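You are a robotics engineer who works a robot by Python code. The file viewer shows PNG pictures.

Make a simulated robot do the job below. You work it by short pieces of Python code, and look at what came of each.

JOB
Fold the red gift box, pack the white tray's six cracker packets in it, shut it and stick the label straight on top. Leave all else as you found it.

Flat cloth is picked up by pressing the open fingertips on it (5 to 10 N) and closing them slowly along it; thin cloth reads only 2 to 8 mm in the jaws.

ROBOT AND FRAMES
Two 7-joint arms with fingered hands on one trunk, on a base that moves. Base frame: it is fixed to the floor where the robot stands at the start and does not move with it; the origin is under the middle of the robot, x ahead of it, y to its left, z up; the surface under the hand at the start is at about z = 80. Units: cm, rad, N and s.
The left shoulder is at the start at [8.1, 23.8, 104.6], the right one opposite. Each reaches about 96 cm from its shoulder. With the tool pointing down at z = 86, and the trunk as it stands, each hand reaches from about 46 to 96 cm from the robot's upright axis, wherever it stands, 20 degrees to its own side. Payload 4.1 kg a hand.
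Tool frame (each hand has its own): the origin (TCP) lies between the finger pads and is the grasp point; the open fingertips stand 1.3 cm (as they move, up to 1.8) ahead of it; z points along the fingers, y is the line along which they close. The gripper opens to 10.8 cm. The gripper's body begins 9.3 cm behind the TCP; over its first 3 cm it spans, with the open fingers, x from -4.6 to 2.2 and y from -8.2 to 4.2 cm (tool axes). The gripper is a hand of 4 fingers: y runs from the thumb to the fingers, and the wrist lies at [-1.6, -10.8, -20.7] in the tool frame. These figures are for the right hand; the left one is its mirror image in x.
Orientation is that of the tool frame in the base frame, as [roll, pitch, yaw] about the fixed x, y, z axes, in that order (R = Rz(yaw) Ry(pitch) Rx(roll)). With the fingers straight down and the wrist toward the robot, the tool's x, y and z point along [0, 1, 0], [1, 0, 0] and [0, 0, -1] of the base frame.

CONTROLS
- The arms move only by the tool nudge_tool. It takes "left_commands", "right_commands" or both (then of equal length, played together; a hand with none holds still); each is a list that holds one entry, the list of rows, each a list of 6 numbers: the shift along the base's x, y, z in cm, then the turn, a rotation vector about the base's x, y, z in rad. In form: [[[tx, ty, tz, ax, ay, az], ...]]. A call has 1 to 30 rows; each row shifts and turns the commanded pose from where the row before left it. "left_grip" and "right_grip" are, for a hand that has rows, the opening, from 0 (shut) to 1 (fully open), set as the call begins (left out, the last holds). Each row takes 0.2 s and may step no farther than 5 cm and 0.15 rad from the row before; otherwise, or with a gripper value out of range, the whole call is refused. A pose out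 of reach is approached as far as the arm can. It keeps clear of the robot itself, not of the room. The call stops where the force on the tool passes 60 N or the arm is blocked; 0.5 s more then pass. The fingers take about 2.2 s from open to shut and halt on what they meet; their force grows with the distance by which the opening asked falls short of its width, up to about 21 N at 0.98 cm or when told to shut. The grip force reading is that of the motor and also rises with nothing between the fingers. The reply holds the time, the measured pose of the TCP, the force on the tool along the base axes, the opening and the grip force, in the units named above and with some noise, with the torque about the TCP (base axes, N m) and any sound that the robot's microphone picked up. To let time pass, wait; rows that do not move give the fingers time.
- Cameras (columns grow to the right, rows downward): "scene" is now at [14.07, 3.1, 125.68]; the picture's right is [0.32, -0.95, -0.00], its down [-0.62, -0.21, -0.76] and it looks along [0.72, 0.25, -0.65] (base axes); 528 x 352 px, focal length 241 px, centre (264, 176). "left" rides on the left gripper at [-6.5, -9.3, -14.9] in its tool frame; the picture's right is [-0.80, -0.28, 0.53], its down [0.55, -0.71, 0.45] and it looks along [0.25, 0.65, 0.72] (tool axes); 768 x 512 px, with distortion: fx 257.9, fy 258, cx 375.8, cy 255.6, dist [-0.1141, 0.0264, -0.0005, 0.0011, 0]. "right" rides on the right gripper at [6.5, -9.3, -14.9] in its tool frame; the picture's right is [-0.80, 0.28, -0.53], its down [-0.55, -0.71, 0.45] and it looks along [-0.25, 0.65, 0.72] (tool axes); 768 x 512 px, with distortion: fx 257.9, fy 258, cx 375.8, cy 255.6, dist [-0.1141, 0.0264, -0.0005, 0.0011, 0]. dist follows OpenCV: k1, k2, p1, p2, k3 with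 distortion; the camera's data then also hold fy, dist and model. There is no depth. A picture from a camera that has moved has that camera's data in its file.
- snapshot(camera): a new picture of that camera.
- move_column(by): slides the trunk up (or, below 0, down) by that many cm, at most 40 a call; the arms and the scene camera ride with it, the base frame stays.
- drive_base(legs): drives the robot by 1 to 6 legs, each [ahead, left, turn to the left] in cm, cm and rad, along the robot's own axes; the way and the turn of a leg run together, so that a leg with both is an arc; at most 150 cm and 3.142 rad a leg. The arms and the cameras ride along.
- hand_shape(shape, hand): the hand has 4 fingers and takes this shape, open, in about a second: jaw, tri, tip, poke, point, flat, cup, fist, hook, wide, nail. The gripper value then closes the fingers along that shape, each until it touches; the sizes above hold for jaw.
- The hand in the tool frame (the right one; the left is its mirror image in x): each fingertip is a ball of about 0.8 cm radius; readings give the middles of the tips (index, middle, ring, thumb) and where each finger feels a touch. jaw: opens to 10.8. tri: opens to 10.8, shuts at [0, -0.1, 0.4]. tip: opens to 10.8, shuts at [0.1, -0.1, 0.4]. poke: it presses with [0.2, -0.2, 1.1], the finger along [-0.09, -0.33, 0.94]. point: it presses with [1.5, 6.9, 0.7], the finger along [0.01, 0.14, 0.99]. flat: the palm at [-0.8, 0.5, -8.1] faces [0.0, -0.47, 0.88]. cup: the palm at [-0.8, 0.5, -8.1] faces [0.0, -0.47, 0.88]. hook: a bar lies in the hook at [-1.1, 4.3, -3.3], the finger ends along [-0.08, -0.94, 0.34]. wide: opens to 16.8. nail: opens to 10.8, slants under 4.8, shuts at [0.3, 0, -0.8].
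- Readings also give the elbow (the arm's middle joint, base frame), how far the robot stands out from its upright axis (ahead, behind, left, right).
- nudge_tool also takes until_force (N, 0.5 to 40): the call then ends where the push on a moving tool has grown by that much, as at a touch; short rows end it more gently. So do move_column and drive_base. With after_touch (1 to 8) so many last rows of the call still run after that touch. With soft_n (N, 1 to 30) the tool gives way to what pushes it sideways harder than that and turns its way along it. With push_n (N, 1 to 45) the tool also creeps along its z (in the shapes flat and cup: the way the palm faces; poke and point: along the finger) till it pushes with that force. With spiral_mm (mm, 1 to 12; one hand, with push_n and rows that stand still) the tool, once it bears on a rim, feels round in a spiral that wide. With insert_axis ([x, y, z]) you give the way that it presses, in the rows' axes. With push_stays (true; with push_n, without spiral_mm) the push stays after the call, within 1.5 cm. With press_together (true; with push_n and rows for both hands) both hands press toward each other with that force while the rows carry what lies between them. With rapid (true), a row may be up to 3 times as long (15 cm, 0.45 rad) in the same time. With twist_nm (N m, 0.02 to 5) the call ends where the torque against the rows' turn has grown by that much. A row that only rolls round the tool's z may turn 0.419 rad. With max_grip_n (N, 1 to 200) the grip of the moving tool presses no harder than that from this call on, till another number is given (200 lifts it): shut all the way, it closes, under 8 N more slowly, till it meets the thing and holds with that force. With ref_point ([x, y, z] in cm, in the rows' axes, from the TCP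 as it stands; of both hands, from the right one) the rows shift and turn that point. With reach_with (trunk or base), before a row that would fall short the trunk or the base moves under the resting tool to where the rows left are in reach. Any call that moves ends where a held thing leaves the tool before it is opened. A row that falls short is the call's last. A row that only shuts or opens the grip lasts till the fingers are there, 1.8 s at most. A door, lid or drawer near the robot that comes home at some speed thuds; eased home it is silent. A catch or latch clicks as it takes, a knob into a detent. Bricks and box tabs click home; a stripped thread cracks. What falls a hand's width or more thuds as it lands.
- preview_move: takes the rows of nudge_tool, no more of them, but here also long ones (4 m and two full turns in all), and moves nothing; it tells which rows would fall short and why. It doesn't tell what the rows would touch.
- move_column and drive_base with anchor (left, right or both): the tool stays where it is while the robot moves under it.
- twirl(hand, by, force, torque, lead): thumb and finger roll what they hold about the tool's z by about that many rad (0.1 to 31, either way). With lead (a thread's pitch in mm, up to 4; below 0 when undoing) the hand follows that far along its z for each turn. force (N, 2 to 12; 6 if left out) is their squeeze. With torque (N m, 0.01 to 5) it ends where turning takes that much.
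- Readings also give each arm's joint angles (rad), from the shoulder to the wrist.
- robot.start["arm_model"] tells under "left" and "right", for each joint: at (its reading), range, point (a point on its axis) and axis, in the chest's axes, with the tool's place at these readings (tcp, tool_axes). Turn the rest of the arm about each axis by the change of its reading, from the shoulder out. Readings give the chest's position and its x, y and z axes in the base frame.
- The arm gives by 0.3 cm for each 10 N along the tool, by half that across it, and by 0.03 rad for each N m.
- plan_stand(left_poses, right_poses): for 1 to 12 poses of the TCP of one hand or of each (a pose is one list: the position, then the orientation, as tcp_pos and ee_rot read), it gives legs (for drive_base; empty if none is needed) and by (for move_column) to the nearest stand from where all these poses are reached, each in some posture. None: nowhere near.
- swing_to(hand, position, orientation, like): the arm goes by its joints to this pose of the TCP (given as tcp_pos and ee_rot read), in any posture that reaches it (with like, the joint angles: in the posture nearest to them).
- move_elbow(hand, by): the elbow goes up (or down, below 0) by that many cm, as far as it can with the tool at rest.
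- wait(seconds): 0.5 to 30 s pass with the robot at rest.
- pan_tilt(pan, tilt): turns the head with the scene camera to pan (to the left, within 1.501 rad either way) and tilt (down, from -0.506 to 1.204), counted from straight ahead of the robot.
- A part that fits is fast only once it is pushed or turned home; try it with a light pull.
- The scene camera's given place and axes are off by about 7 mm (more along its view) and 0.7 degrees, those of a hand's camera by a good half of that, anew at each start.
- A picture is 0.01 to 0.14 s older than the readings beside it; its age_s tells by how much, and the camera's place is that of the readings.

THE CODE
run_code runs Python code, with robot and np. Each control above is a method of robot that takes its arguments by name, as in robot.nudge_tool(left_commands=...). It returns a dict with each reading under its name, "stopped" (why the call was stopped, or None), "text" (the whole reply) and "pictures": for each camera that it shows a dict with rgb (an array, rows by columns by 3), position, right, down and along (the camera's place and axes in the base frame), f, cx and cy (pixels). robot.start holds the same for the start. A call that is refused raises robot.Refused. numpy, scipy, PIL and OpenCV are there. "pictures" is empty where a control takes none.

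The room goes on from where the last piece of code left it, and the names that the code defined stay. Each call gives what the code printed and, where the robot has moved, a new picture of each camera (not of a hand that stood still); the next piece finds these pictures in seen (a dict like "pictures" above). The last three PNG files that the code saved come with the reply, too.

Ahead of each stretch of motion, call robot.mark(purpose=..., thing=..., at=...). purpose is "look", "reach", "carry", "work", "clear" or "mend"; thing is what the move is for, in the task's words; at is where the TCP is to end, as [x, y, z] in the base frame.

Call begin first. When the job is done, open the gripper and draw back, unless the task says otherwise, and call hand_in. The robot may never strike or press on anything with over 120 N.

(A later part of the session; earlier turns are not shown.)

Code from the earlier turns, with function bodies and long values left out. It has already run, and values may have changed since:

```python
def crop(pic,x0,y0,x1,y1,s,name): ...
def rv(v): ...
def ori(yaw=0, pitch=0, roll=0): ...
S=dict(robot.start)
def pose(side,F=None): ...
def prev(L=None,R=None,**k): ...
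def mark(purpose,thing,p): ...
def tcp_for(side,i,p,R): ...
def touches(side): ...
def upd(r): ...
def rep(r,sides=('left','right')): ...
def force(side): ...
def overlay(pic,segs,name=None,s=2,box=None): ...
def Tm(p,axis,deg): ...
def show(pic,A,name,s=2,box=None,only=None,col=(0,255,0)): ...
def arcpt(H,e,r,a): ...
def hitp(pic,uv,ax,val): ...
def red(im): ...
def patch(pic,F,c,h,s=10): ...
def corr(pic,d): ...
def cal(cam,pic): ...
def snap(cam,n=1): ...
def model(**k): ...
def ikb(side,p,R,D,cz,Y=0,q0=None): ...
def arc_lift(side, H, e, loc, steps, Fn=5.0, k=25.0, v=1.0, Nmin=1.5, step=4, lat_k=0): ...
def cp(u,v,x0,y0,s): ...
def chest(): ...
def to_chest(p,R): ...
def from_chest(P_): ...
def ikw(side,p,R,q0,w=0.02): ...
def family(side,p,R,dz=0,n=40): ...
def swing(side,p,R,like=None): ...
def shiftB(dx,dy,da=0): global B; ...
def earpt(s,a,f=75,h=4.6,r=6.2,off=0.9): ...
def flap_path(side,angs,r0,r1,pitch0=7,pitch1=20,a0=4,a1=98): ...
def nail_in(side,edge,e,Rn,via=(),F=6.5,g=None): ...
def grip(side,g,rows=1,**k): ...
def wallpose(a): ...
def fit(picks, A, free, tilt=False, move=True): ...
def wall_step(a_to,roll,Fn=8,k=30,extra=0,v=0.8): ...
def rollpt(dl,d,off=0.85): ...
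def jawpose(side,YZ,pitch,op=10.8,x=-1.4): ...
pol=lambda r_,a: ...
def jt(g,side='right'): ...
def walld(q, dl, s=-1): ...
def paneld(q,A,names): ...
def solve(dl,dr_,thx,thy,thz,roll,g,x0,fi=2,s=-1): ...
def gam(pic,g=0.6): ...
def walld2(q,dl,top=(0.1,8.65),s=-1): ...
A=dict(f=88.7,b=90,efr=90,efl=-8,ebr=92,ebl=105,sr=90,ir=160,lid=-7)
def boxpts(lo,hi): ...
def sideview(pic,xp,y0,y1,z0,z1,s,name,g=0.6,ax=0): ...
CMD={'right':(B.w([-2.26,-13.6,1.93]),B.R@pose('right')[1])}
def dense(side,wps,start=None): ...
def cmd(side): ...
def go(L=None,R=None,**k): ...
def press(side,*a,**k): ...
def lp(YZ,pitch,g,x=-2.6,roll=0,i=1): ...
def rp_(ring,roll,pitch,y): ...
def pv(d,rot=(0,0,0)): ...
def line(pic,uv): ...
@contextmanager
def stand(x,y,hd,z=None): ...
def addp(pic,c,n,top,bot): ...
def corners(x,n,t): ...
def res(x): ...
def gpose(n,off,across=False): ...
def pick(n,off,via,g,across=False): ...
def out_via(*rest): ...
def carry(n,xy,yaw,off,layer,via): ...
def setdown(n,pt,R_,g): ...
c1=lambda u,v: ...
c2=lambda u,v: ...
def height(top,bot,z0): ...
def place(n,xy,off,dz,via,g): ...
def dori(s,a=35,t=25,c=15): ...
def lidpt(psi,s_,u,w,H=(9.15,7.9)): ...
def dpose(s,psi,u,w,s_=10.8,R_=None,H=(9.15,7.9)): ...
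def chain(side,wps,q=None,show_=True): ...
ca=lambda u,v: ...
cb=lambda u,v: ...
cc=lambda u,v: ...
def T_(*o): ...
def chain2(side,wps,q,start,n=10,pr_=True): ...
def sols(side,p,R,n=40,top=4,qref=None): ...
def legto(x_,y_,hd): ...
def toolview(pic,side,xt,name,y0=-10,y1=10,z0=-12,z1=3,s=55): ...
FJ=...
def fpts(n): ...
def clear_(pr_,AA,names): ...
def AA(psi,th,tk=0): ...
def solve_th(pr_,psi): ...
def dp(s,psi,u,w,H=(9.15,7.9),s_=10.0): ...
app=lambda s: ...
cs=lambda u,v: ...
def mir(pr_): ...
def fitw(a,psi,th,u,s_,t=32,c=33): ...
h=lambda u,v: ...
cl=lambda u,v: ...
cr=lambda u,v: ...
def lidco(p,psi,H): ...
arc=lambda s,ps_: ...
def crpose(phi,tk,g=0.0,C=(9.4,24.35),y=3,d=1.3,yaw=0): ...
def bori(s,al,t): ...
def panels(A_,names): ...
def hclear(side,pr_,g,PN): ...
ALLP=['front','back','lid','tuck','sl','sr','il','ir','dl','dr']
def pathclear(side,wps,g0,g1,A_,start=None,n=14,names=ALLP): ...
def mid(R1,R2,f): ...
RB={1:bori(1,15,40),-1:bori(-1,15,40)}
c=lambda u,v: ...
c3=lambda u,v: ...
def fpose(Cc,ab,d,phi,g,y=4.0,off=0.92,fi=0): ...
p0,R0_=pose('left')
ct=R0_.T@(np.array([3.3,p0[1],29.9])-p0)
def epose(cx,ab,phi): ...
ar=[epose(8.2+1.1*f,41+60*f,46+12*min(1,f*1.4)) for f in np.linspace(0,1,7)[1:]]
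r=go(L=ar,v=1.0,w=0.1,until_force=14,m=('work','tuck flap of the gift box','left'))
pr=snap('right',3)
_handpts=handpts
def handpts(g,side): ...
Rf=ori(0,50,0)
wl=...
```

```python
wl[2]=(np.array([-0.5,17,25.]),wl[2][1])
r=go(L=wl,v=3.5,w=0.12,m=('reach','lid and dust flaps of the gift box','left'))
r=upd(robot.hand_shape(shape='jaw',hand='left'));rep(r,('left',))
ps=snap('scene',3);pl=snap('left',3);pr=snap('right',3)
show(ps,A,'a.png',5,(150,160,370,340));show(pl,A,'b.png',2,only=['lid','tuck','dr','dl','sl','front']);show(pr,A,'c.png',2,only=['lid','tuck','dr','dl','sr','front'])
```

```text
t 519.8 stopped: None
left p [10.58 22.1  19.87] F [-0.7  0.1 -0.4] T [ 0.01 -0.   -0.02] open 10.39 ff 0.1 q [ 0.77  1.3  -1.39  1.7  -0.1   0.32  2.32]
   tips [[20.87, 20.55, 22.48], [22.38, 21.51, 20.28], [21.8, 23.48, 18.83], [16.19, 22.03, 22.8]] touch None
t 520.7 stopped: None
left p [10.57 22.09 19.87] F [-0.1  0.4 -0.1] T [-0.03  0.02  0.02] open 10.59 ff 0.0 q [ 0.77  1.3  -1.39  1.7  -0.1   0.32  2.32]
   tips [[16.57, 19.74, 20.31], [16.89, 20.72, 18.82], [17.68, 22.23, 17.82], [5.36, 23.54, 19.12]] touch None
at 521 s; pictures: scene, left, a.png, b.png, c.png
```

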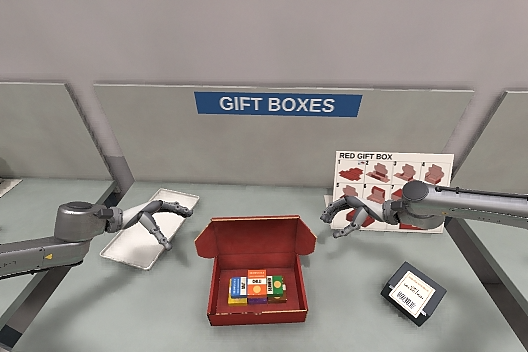

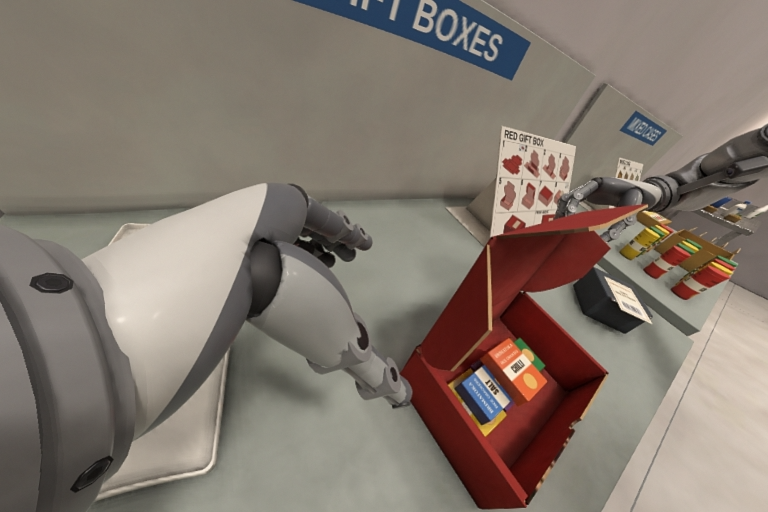

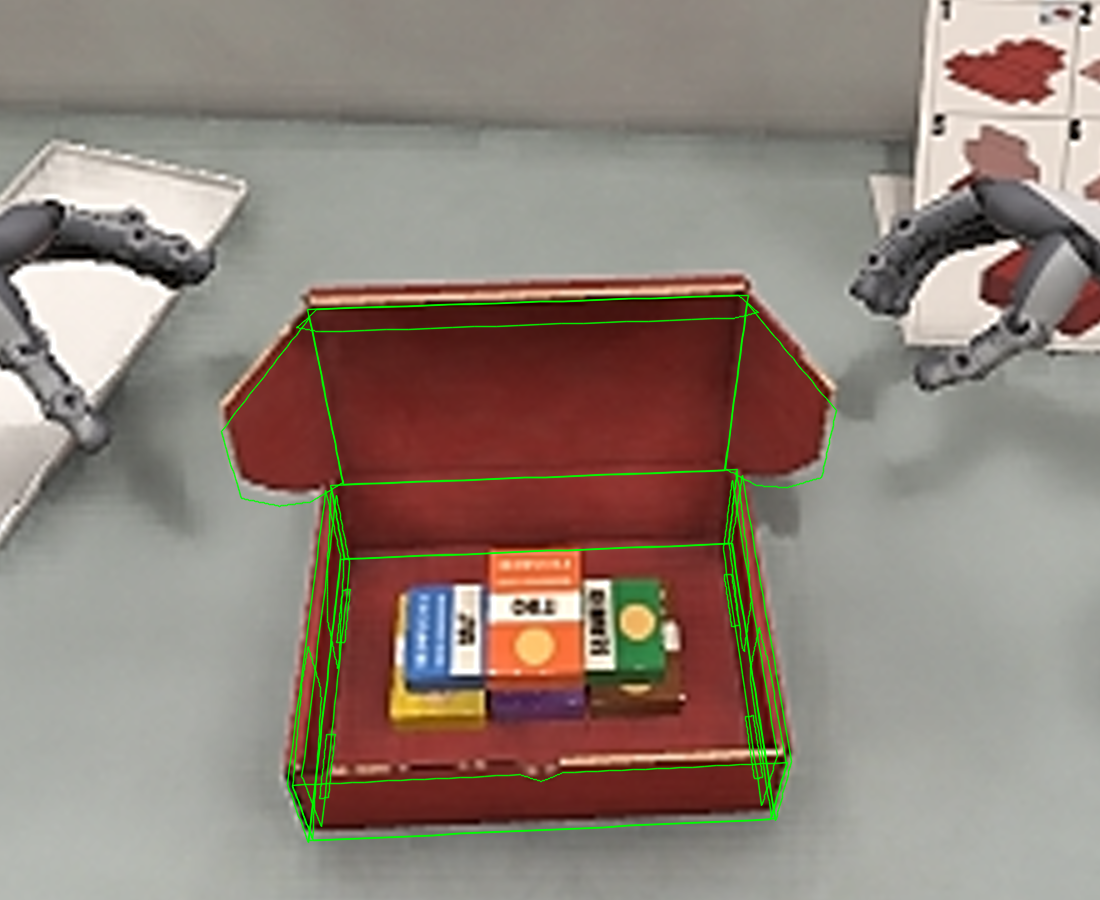

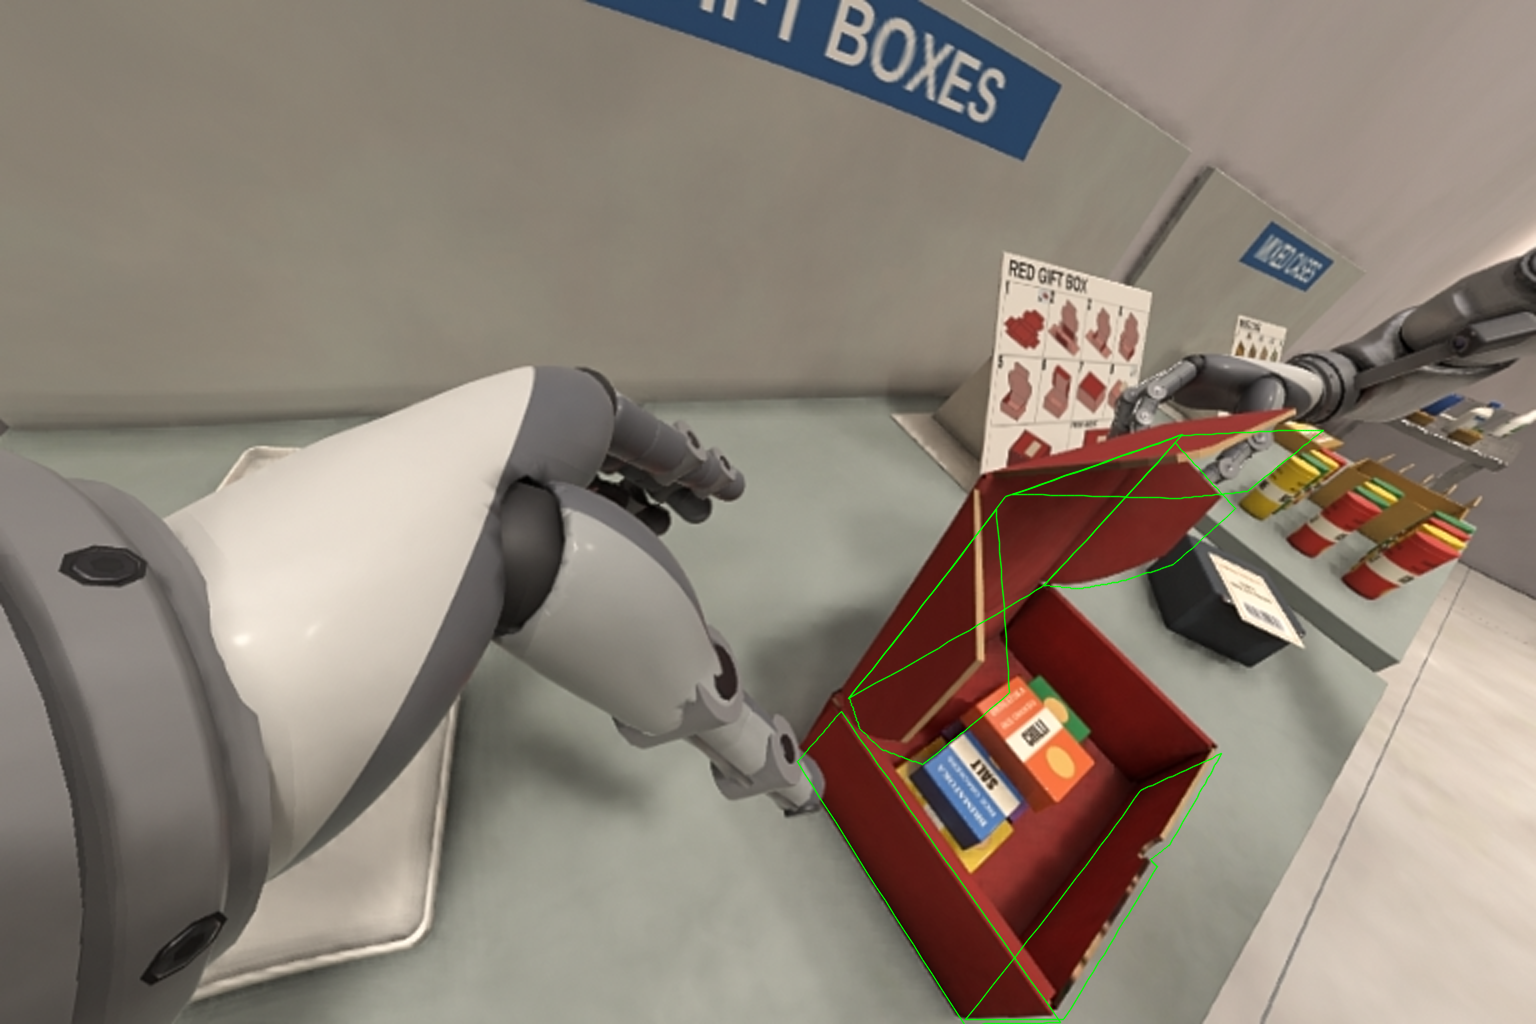

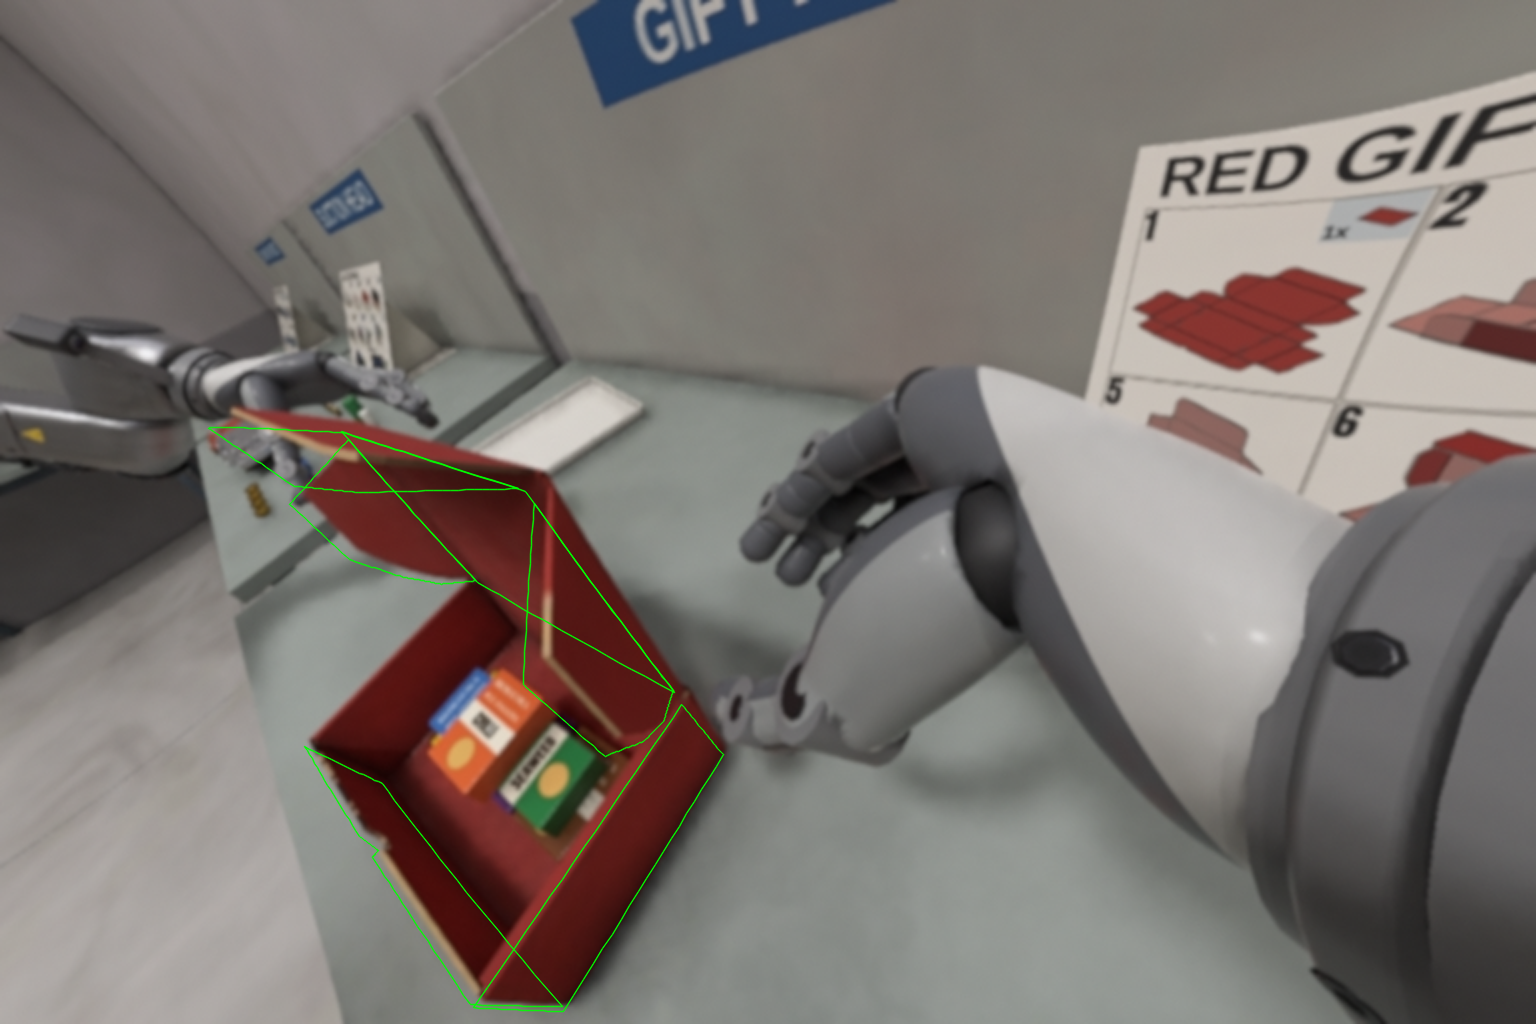

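```python
c=lambda u,v:cp(u,v,150,160,5)
picks=[(pl,h(984,478),'lid',2),(pl,h(981,658),'dl',4),(pl,h(906,739),'dl',3),(pl,h(1216,746),'front',1),(pl,h(1055,1003),'front',5),(pl,h(958,1016),'base',3),(pl,h(1294,412),'tuck',2),(pl,h(1044,585),'lid',0),
(pr,h(546,474),'lid',1),(pr,h(547,654),'dr',4),(pr,h(619,735),'dr',3),(pr,h(311,741),'front',5),(pr,h(479,991),'front',1),(pr,h(567,1001),'base',0),(pr,h(232,410),'tuck',3),(pr,h(474,580),'lid',3),
(ps,c(306,828),'base',3),(ps,c(776,808),'base',0),(ps,c(288,772),'front',5),(ps,c(788,751),'front',1),(ps,c(222,405),'dl',4),(ps,c(835,388),'dr',4)]
x=fit(picks,A,['lid','dl','dr','tk','b'])
```

```text
shift [ 0.53 -0.05] turn -0.05 z 0.00 tilt [0. 0.] {'lid': np.float64(-3.1), 'dl': np.float64(48.6), 'dr': np.float64(50.9), 'tk': np.float64(51.4), 'b': np.float64(88.5)}
[[-0.8, -1.0], [-0.2, 0.1], [0.1, 2.6], [-0.4, 0.5], [-0.2, 1.1], [-0.8, -2.5], [2.8, 0.1], [-1.5, -0.2], [1.0, -1.3], [0.4, -0.2], [-0.5, 1.8], [-0.2, -0.1], [-0.2, 1.1], [1.9, -0.2], [-1.0, -0.1], [2.2, 0.2], [0.9, 0.3], [-0.4, 0.1], [1.2, 0.3], [-0.5, 0.2], [-0.7, 0.1], [0.5, -0.2]]
at 521 s; pictures: none, as the robot has not moved
```

```python
shiftB(x[0],x[1],np.degrees(x[2]));A.update(lid=-3.1,dl=49,dr=51,tk=51.4,b=88.5,f=89.5)
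H=(8.57,7.93);GB=0.42;TT=jt(GB,'left')
def bsq(th,r_,s_,psi=94.6,extra=0):
    a=np.radians(th);R_=rv([0,np.radians(2),0])@RB[1]
    return (lidpt(psi,s_,r_*np.sin(a)-0.92*np.cos(a),12.02+r_*np.cos(a)+0.92*np.sin(a)+extra,H)-R_@TT[3],R_)
def blow(psi,th=97,H=H):
    f=(94.6-psi)/(94.6-30);R_=rv([0,np.radians(2-40*f),0])@RB[1];a=np.radians(psi);n=np.array([-np.sin(a),0,-np.cos(a)])
    u=-0.92-min((R_@(TT[i]-TT[3]))@n for i in range(3))+0 if False else -0.92-max((R_@(TT[i]-TT[3]))@n for i in range(3))
    t=np.radians(th-90);w=12.02+(0.92-u*np.sin(t))/np.cos(t);s_=12.6-0.5*f
    return (lidpt(psi,s_,u,w,H)-R_@TT[3],R_)
def AB(psi,th,tk=51): return dict(A,lid=180-A['b']-psi,dl=th,dr=th,tk=tk)
sq=[bsq(49,4.3,12.6,extra=2.0),bsq(49,4.3,12.6,extra=0.2)]+[bsq(th,4.3+0.3*(th-49)/48,12.6) for th in (60,72,85,97)]
for q,th in zip(sq,(49,49,60,72,85,97)): print(np.round(q[0],2),hclear('left',q,GB,panels(AB(94.6,th),ALLP)))
pathclear('left',sq[:2],0.7,GB,A)
lo=[blow(p) for p in (90,80,70,60,50,40,30)]
for q,p in zip(lo,(90,80,70,60,50,40,30)):
    print(p,np.round(q[0],2),lidco(q[0]+q[1]@TT[3],p,H),lidco(q[0]+q[1]@TT[0],p,H),hclear('left',q,GB,panels(AB(p,97),['sl','tuck','lid'])),np.round(q[0]+q[1]@[1.6,-10.8,-20.7],1))
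prev(L=sq+lo,R=[mir(q) for q in sq+lo],v=2.5)
q=chain2('right',[mir(q) for q in (sq[1],sq[-1],lo[3],lo[-1])],np.array(S['right_joint angles']),pose('right'))
```

```text
[ 9.95 16.78 20.94] {'index': (3.22, 'lid'), 'middle': (4.42, 'dl'), 'ring': (5.67, 'dl'), 'thumb': (1.53, 'dl'), 'body': (9.72, 'dl'), 'cam': (14.13, 'tuck')}
[ 9.95 14.98 20.94] {'index': (2.24, 'lid'), 'middle': (3.19, 'lid'), 'ring': (4.33, 'lid'), 'thumb': (0.17, 'dl'), 'body': (8.35, 'dl'), 'cam': (12.56, 'tuck')}
[ 9.27 14.25 21.  ] {'index': (1.39, 'lid'), 'middle': (2.22, 'lid'), 'ring': (3.33, 'lid'), 'thumb': (0.02, 'dl'), 'body': (8.24, 'dl'), 'cam': (12.09, 'tuck')}
[ 8.65 13.51 21.05] {'index': (0.75, 'lid'), 'middle': (1.34, 'lid'), 'ring': (2.38, 'lid'), 'thumb': (0.02, 'dl'), 'body': (7.91, 'lid'), 'cam': (11.66, 'tuck')}
[ 8.17 12.58 21.09] {'index': (0.26, 'lid'), 'middle': (0.68, 'lid'), 'ring': (1.44, 'lid'), 'thumb': (0.02, 'dl'), 'body': (7.02, 'lid'), 'cam': (11.07, 'tuck')}
[ 7.92 11.62 21.11] {'index': (0.01, 'lid'), 'middle': (0.43, 'lid'), 'ring': (0.87, 'lid'), 'thumb': (0.02, 'dl'), 'body': (6.12, 'lid'), 'cam': (10.44, 'tuck')}
  [ 9.9 16.8 20.9] {'index': (3.22, 'lid'), 'middle': (4.42, 'dl'), 'ring': (5.67, 'dl'), 'thumb': (1.53, 'dl'), 'body': (9.72, 'dl'), 'cam': (14.14, 'tuck')}
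  [ 9.9 15.  20.9] {'index': (2.24, 'lid'), 'middle': (3.19, 'lid'), 'ring': (4.33, 'lid'), 'thumb': (0.17, 'dl'), 'body': (8.35, 'dl'), 'cam': (12.57, 'tuck')}
90 [ 6.8  11.61 20.89] (np.float64(12.56), np.float64(4.75), np.float64(12.36)) (np.float64(13.43), np.float64(-0.92), np.float64(9.97)) {'index': (-0.04, 'lid'), 'middle': (0.34, 'lid'), 'ring': (0.75, 'lid'), 'thumb': (3.87, 'lid'), 'body': (6.05, 'lid'), 'cam': (10.35, 'tuck')} [ 0.6 30.7 32.9]
80 [ 4.6 11.6 20.1] (np.float64(12.49), np.float64(4.8), np.float64(12.36)) (np.float64(12.97), np.float64(-0.92), np.float64(9.97)) {'index': (-0.05, 'lid'), 'middle': (0.24, 'lid'), 'ring': (0.56, 'lid'), 'thumb': (3.91, 'lid'), 'body': (5.92, 'lid'), 'cam': (10.14, 'tuck')} [-2.9 30.7 31.4]
70 [ 2.63 11.6  18.97] (np.float64(12.41), np.float64(4.82), np.float64(12.36)) (np.float64(12.51), np.float64(-0.92), np.float64(9.96)) {'index': (-0.07, 'lid'), 'middle': (0.14, 'lid'), 'ring': (0.38, 'lid'), 'thumb': (3.93, 'lid'), 'body': (5.82, 'lid'), 'cam': (9.96, 'tuck')} [-6.  30.7 29.3]
60 [ 0.94 11.6  17.53] (np.float64(12.33), np.float64(4.81), np.float64(12.36)) (np.float64(12.05), np.float64(-0.92), np.float64(9.96)) {'index': (-0.08, 'lid'), 'middle': (0.03, 'lid'), 'ring': (0.19, 'lid'), 'thumb': (3.93, 'lid'), 'body': (5.75, 'lid'), 'cam': (9.81, 'tuck')} [-8.8 30.7 26.9]
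50 [-0.41 11.61 15.86] (np.float64(12.25), np.float64(4.76), np.float64(12.36)) (np.float64(11.6), np.float64(-0.94), np.float64(9.97)) {'index': (-0.07, 'lid'), 'middle': (-0.06, 'lid'), 'ring': (0.03, 'lid'), 'thumb': (3.88, 'lid'), 'body': (5.72, 'lid'), 'cam': (9.71, 'tuck')} [-11.1  30.7  24.1]
40 [-1.36 11.63 14.1 ] (np.float64(12.18), np.float64(4.61), np.float64(12.38)) (np.float64(11.14), np.float64(-1.04), np.float64(9.99)) {'index': (0.01, 'lid'), 'middle': (-0.06, 'lid'), 'ring': (-0.05, 'lid'), 'thumb': (3.35, 'sl'), 'body': (5.76, 'lid'), 'cam': (9.67, 'tuck')} [-12.9  30.7  21.2]
30 [-1.94 11.66 12.32] (np.float64(12.1), np.float64(4.36), np.float64(12.41)) (np.float64(10.69), np.float64(-1.2), np.float64(10.02)) {'index': (0.17, 'lid'), 'middle': (0.01, 'lid'), 'ring': (-0.06, 'lid'), 'thumb': (1.37, 'sl'), 'body': (5.87, 'lid'), 'cam': (9.73, 'tuck')} [-14.2  30.8  18.1]
12 rows: every row is in reach
left fingertips at the last pose, as now bent (base frame): [[69.0, 29.0, 96.4], [70.0, 30.3, 95.4], [70.8, 32.0, 95.1], [60.3, 31.0, 88.5]]
right fingertips at the last pose, as now bent (base frame): [[70.6, 9.5, 94.2], [71.9, 8.6, 93.3], [73.1, 7.5, 92.8], [67.2, 6.3, 90.1]]
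   [ 10. -15.  21.] [ 1.29  1.13 -1.68  1.86  2.48 -0.1   0.06] 0.0 [-16. -52.  54.]
   [  8. -12.  21.] [ 1.4   1.09 -1.82  1.94  2.55  0.04  0.05] 0.0 [-14. -50.  57.]
   [  1. -12.  18.] [ 1.16  1.15 -1.81  2.19  2.3   0.47 -0.23] 0.0 [-18. -53.  51.]
   [ -2. -12.  12.] [ 0.9   1.08 -1.82  2.15  1.85  0.75 -0.33] 0.0 [-20. -54.  43.]
at 521 s; pictures: scene
```

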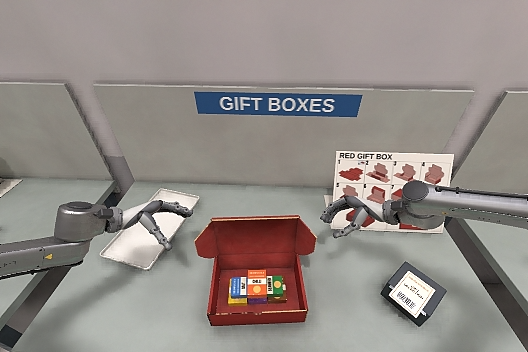

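```python
r=go(L=sq,R=[mir(q) for q in sq],lg=GB,v=1.0,m=('work','dust flaps of the gift box','left'))
ps=snap('scene',3);pl=snap('left',3);pr=snap('right',3)
A.update(dl=97,dr=97)
show(ps,A,'a.png',5,(150,160,370,340));show(pl,A,'b.png',2,only=['lid','tuck','dr','dl','sl','front']);show(pr,A,'c.png',2,only=['lid','tuck','dr','dl','sr','front'])
```

```text
t 523.8 stopped: None
left p [ 7.98 11.82 21.14] F [0.  2.  0.5] T [ 0.03 -0.02 -0.09] open 4.4 ff 0.1 q [ 0.92  1.2  -1.53  1.87 -0.13  0.05  2.44]
   tips [[10.67, 10.16, 21.52], [10.99, 11.3, 19.93], [11.36, 12.79, 18.84], [4.92, 12.5, 20.72]] touch [None, None, None, [4.62, 11.76, 20.67]]
right p [  7.93 -11.38  21.04] F [ 0.8 -2.5 -0.4] T [0.   0.01 0.04] open 4.48 ff 0.1 q [ 1.42  1.09 -1.86  1.97  2.44  0.08  0.16]
   tips [[10.6, -9.68, 21.28], [10.88, -10.9, 19.98], [11.27, -12.24, 18.94], [4.93, -12.19, 20.76]] touch [None, None, None, [4.74, -11.37, 20.6]]
at 524 s; pictures: scene, right, left, a.png, b.png, c.png
```

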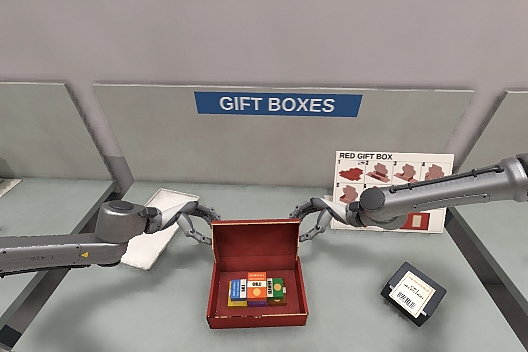

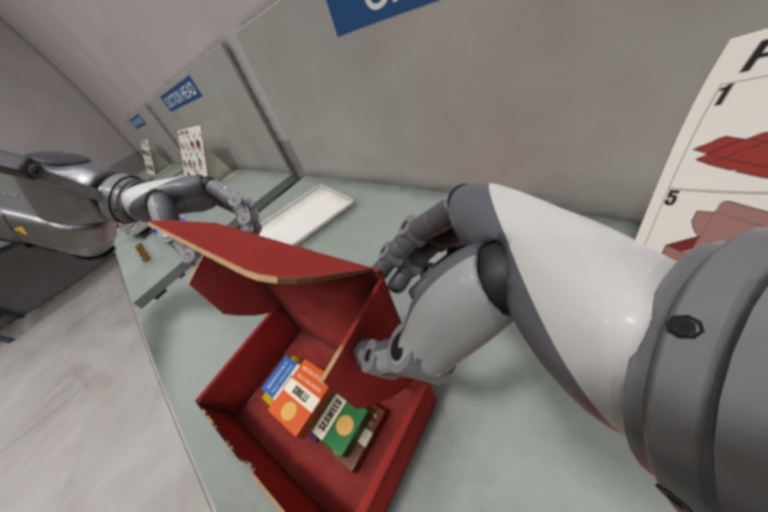

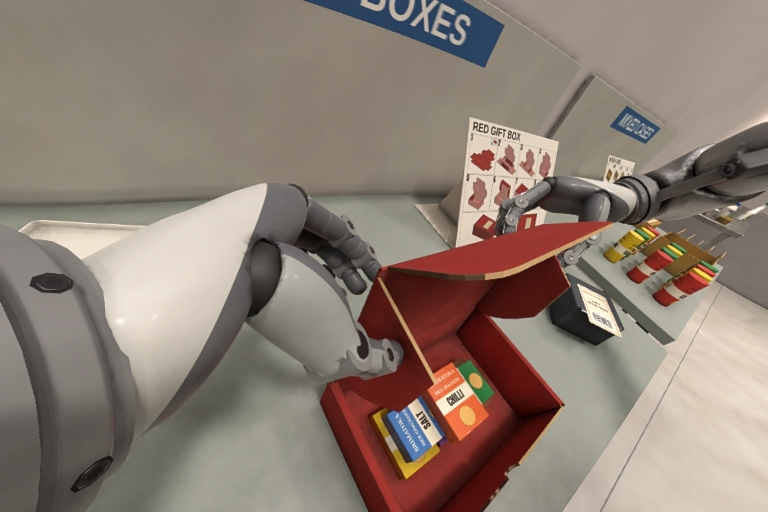

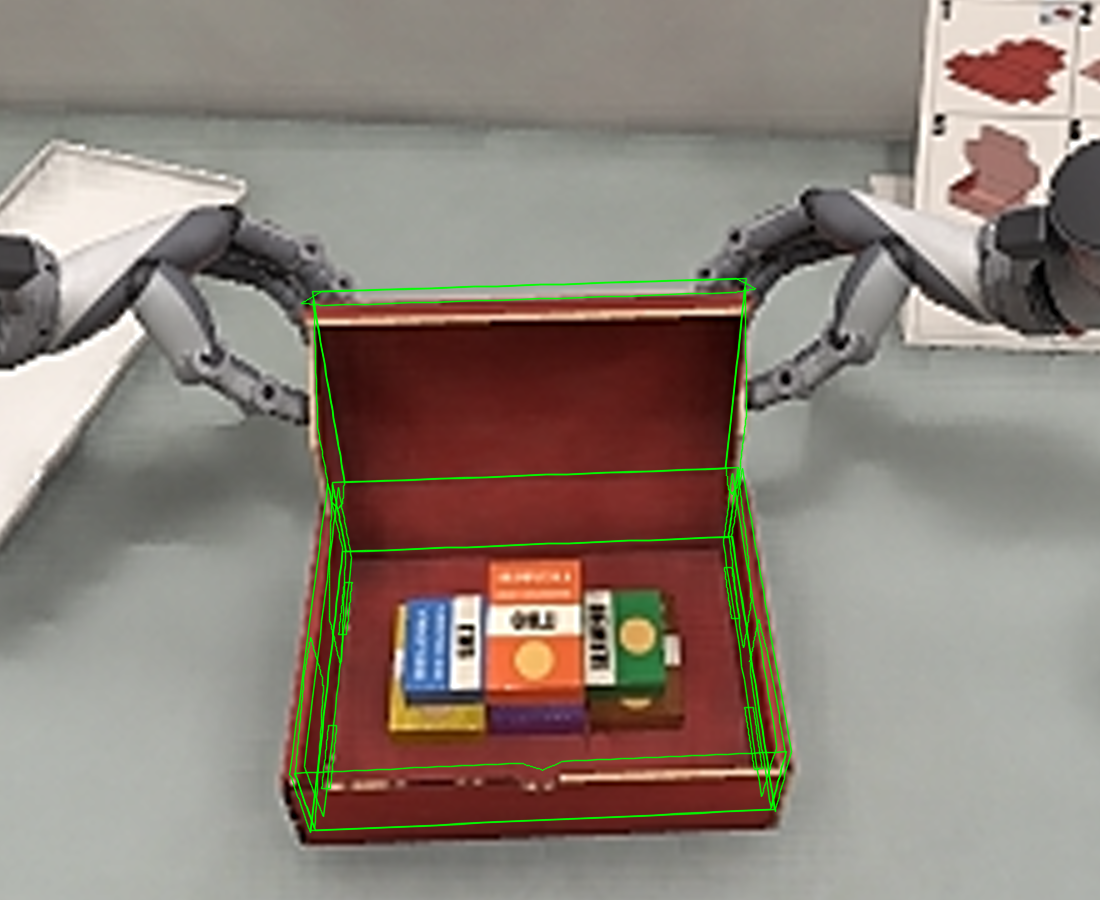

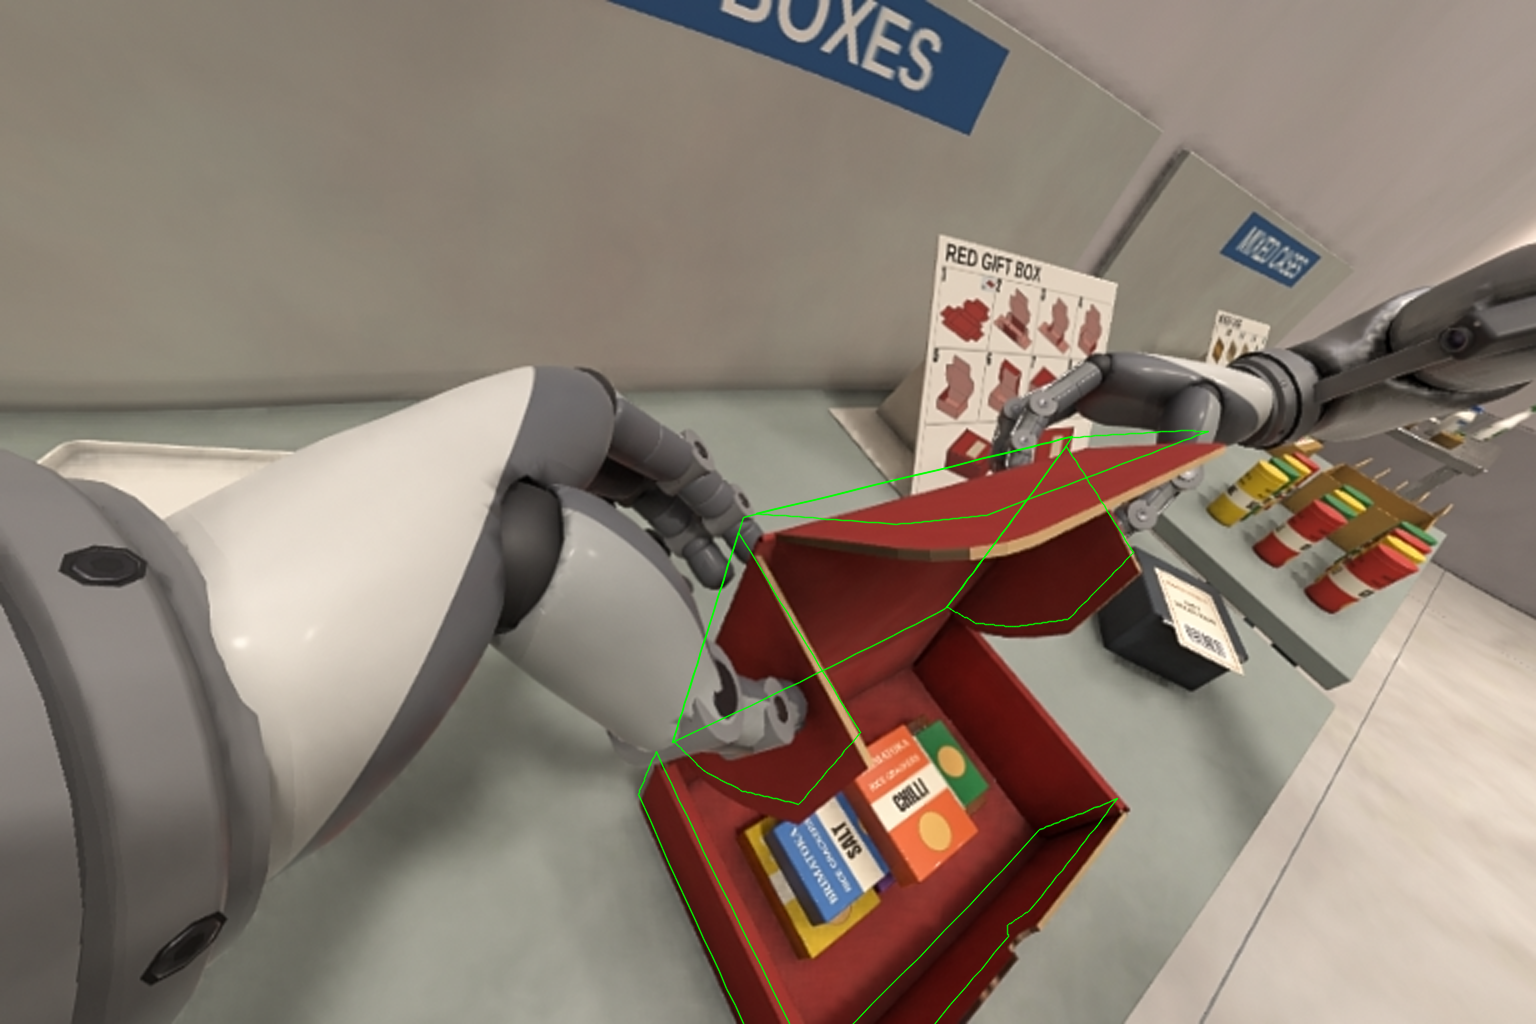

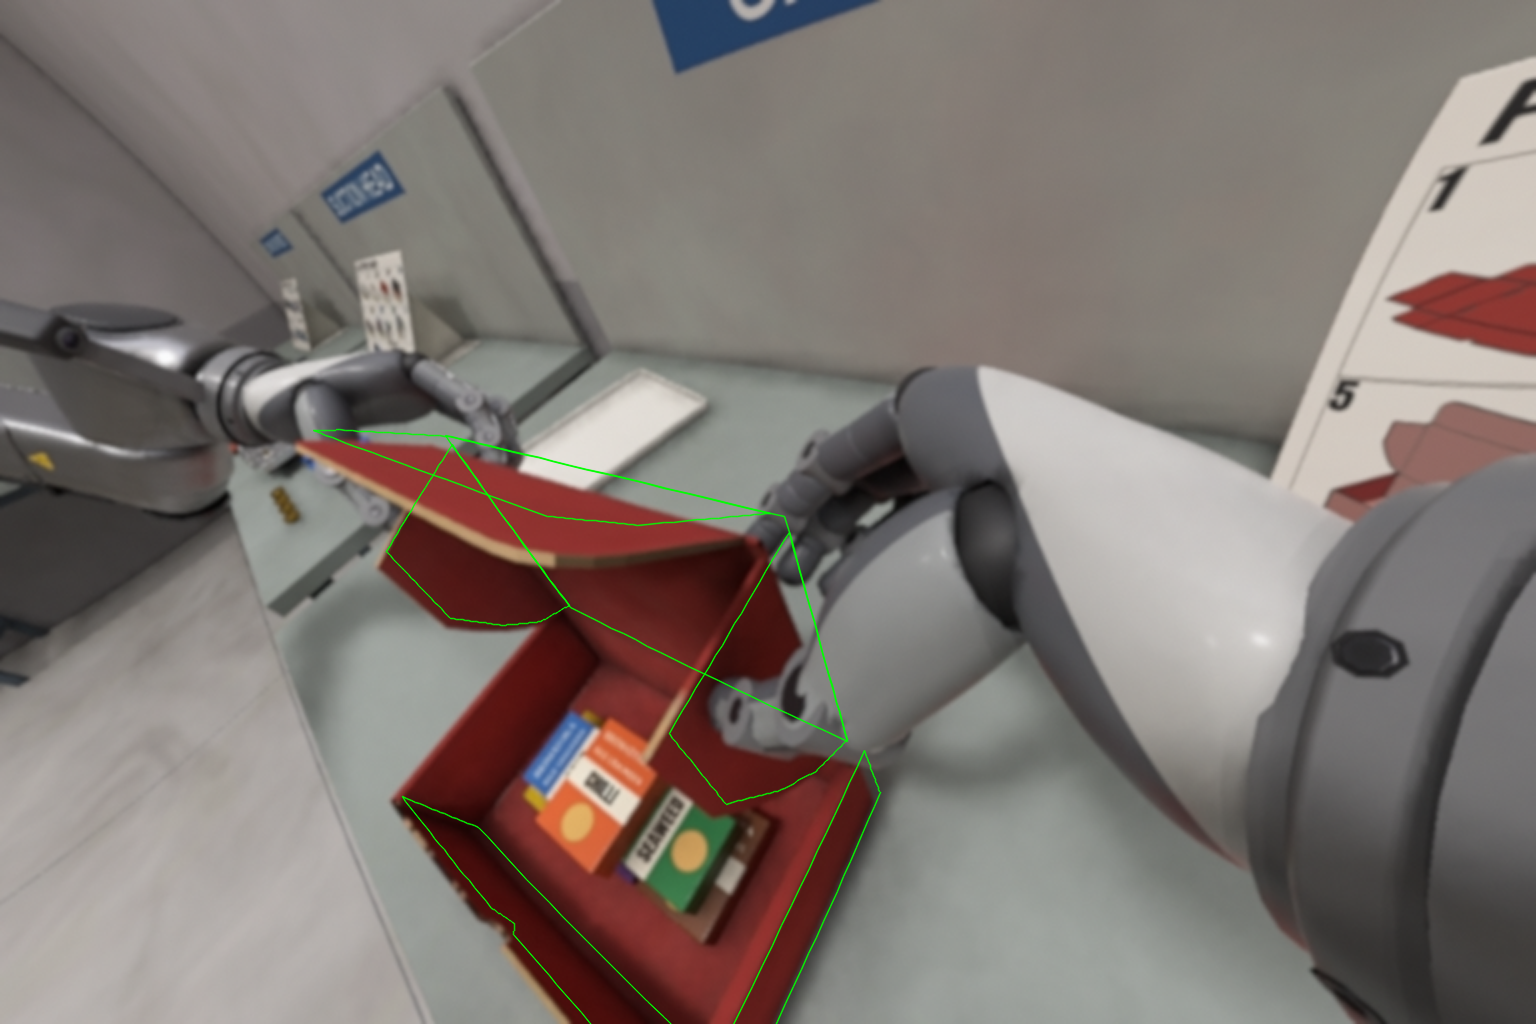

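```python
picks=[(pl,h(762,541),'lid',2),(pl,h(868,764),'dl',4),(pl,h(801,820),'dl',3),(pl,h(1126,808),'front',1),(pl,h(1140,569),'dr',4),(pl,h(1068,632),'dr',3),(pl,h(1224,447),'tuck',2),
(pr,h(760,543),'lid',1),(pr,h(647,760),'dr',4),(pr,h(719,815),'dr',3),(pr,h(394,801),'front',5),(pr,h(378,566),'dl',4),(pr,h(451,627),'dl',3),(pr,h(297,445),'tuck',3),
(ps,c(304,844),'base',3),(ps,c(778,825),'base',0),(ps,c(286,790),'front',5),(ps,c(790,769),'front',1)]
x=fit(picks,A,['lid','dl','dr','tk','b'])
```

```text
shift [-0.71  0.08] turn -0.27 z -0.00 tilt [-0.  0.] {'lid': np.float64(5.0), 'dl': np.float64(96.9), 'dr': np.float64(99.1), 'tk': np.float64(48.2), 'b': np.float64(83.9)}
[[-1.9, -0.5], [0.4, -0.1], [-0.6, -0.1], [-0.6, 0.8], [-0.7, 0.8], [-0.4, -0.3], [2.5, 0.0], [2.8, -0.5], [0.9, 0.3], [-1.9, 0.5], [-0.1, 1.4], [0.4, 0.4], [-1.4, 0.1], [-1.8, -0.0], [0.5, -0.1], [-0.7, -0.2], [0.8, -0.7], [-0.8, -0.4]]
at 524 s; pictures: none, as the robot has not moved
```

```python
shiftB(x[0],x[1],np.degrees(x[2]));A.update(lid=5,b=85,tk=49,dl=97,dr=98)
H=(9.0,7.92)
lo=[blow(p,97,H) for p in (90,83,76,69,62,55)]
r=go(L=lo,R=[mir(q) for q in lo],v=1.0,w=0.08,until_force=8,m=('work','lid of the gift box','left'))
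ps=snap('scene',3);pl=snap('left',3);pr=snap('right',3)
A.update(lid=180-85-55)
show(ps,A,'a.png',5,(150,160,370,350),only=['lid','tuck','dr','dl','base','front']);show(pl,A,'b.png',2,only=['lid','tuck','dr','dl','sl','front']);show(pr,A,'c.png',2,only=['lid','tuck','dr','dl','sr','front'])
```

```text
t 528.1 stopped: None
left p [ 0.86 11.76 16.67] F [0.3 0.1 2. ] T [0.03 0.   0.01] open 4.46 ff 0.2 q [ 0.18  1.02 -0.9   1.97 -0.53 -0.02  2.05]
   tips [[3.16, 10.1, 18.13], [4.11, 11.24, 16.82], [4.89, 12.74, 15.98], [-1.81, 12.52, 15.15]] touch [[2.62, 10.11, 17.74], None, None, [-1.96, 11.67, 14.92]]
right p [  0.62 -11.38  16.83] F [ 0.3 -1.7  3.1] T [-0.01 -0.01  0.05] open 4.56 ff 0.0 q [ 1.17  1.12 -1.9   2.21  2.2   0.6  -0.23]
   tips [[2.85, -9.65, 18.24], [3.74, -10.89, 17.1], [4.53, -12.23, 16.32], [-1.94, -12.24, 15.25]] touch [[2.4, -9.63, 17.85], None, None, [-2.07, -11.38, 15.12]]
at 528 s; pictures: scene, right, left, a.png, b.png, c.png
```

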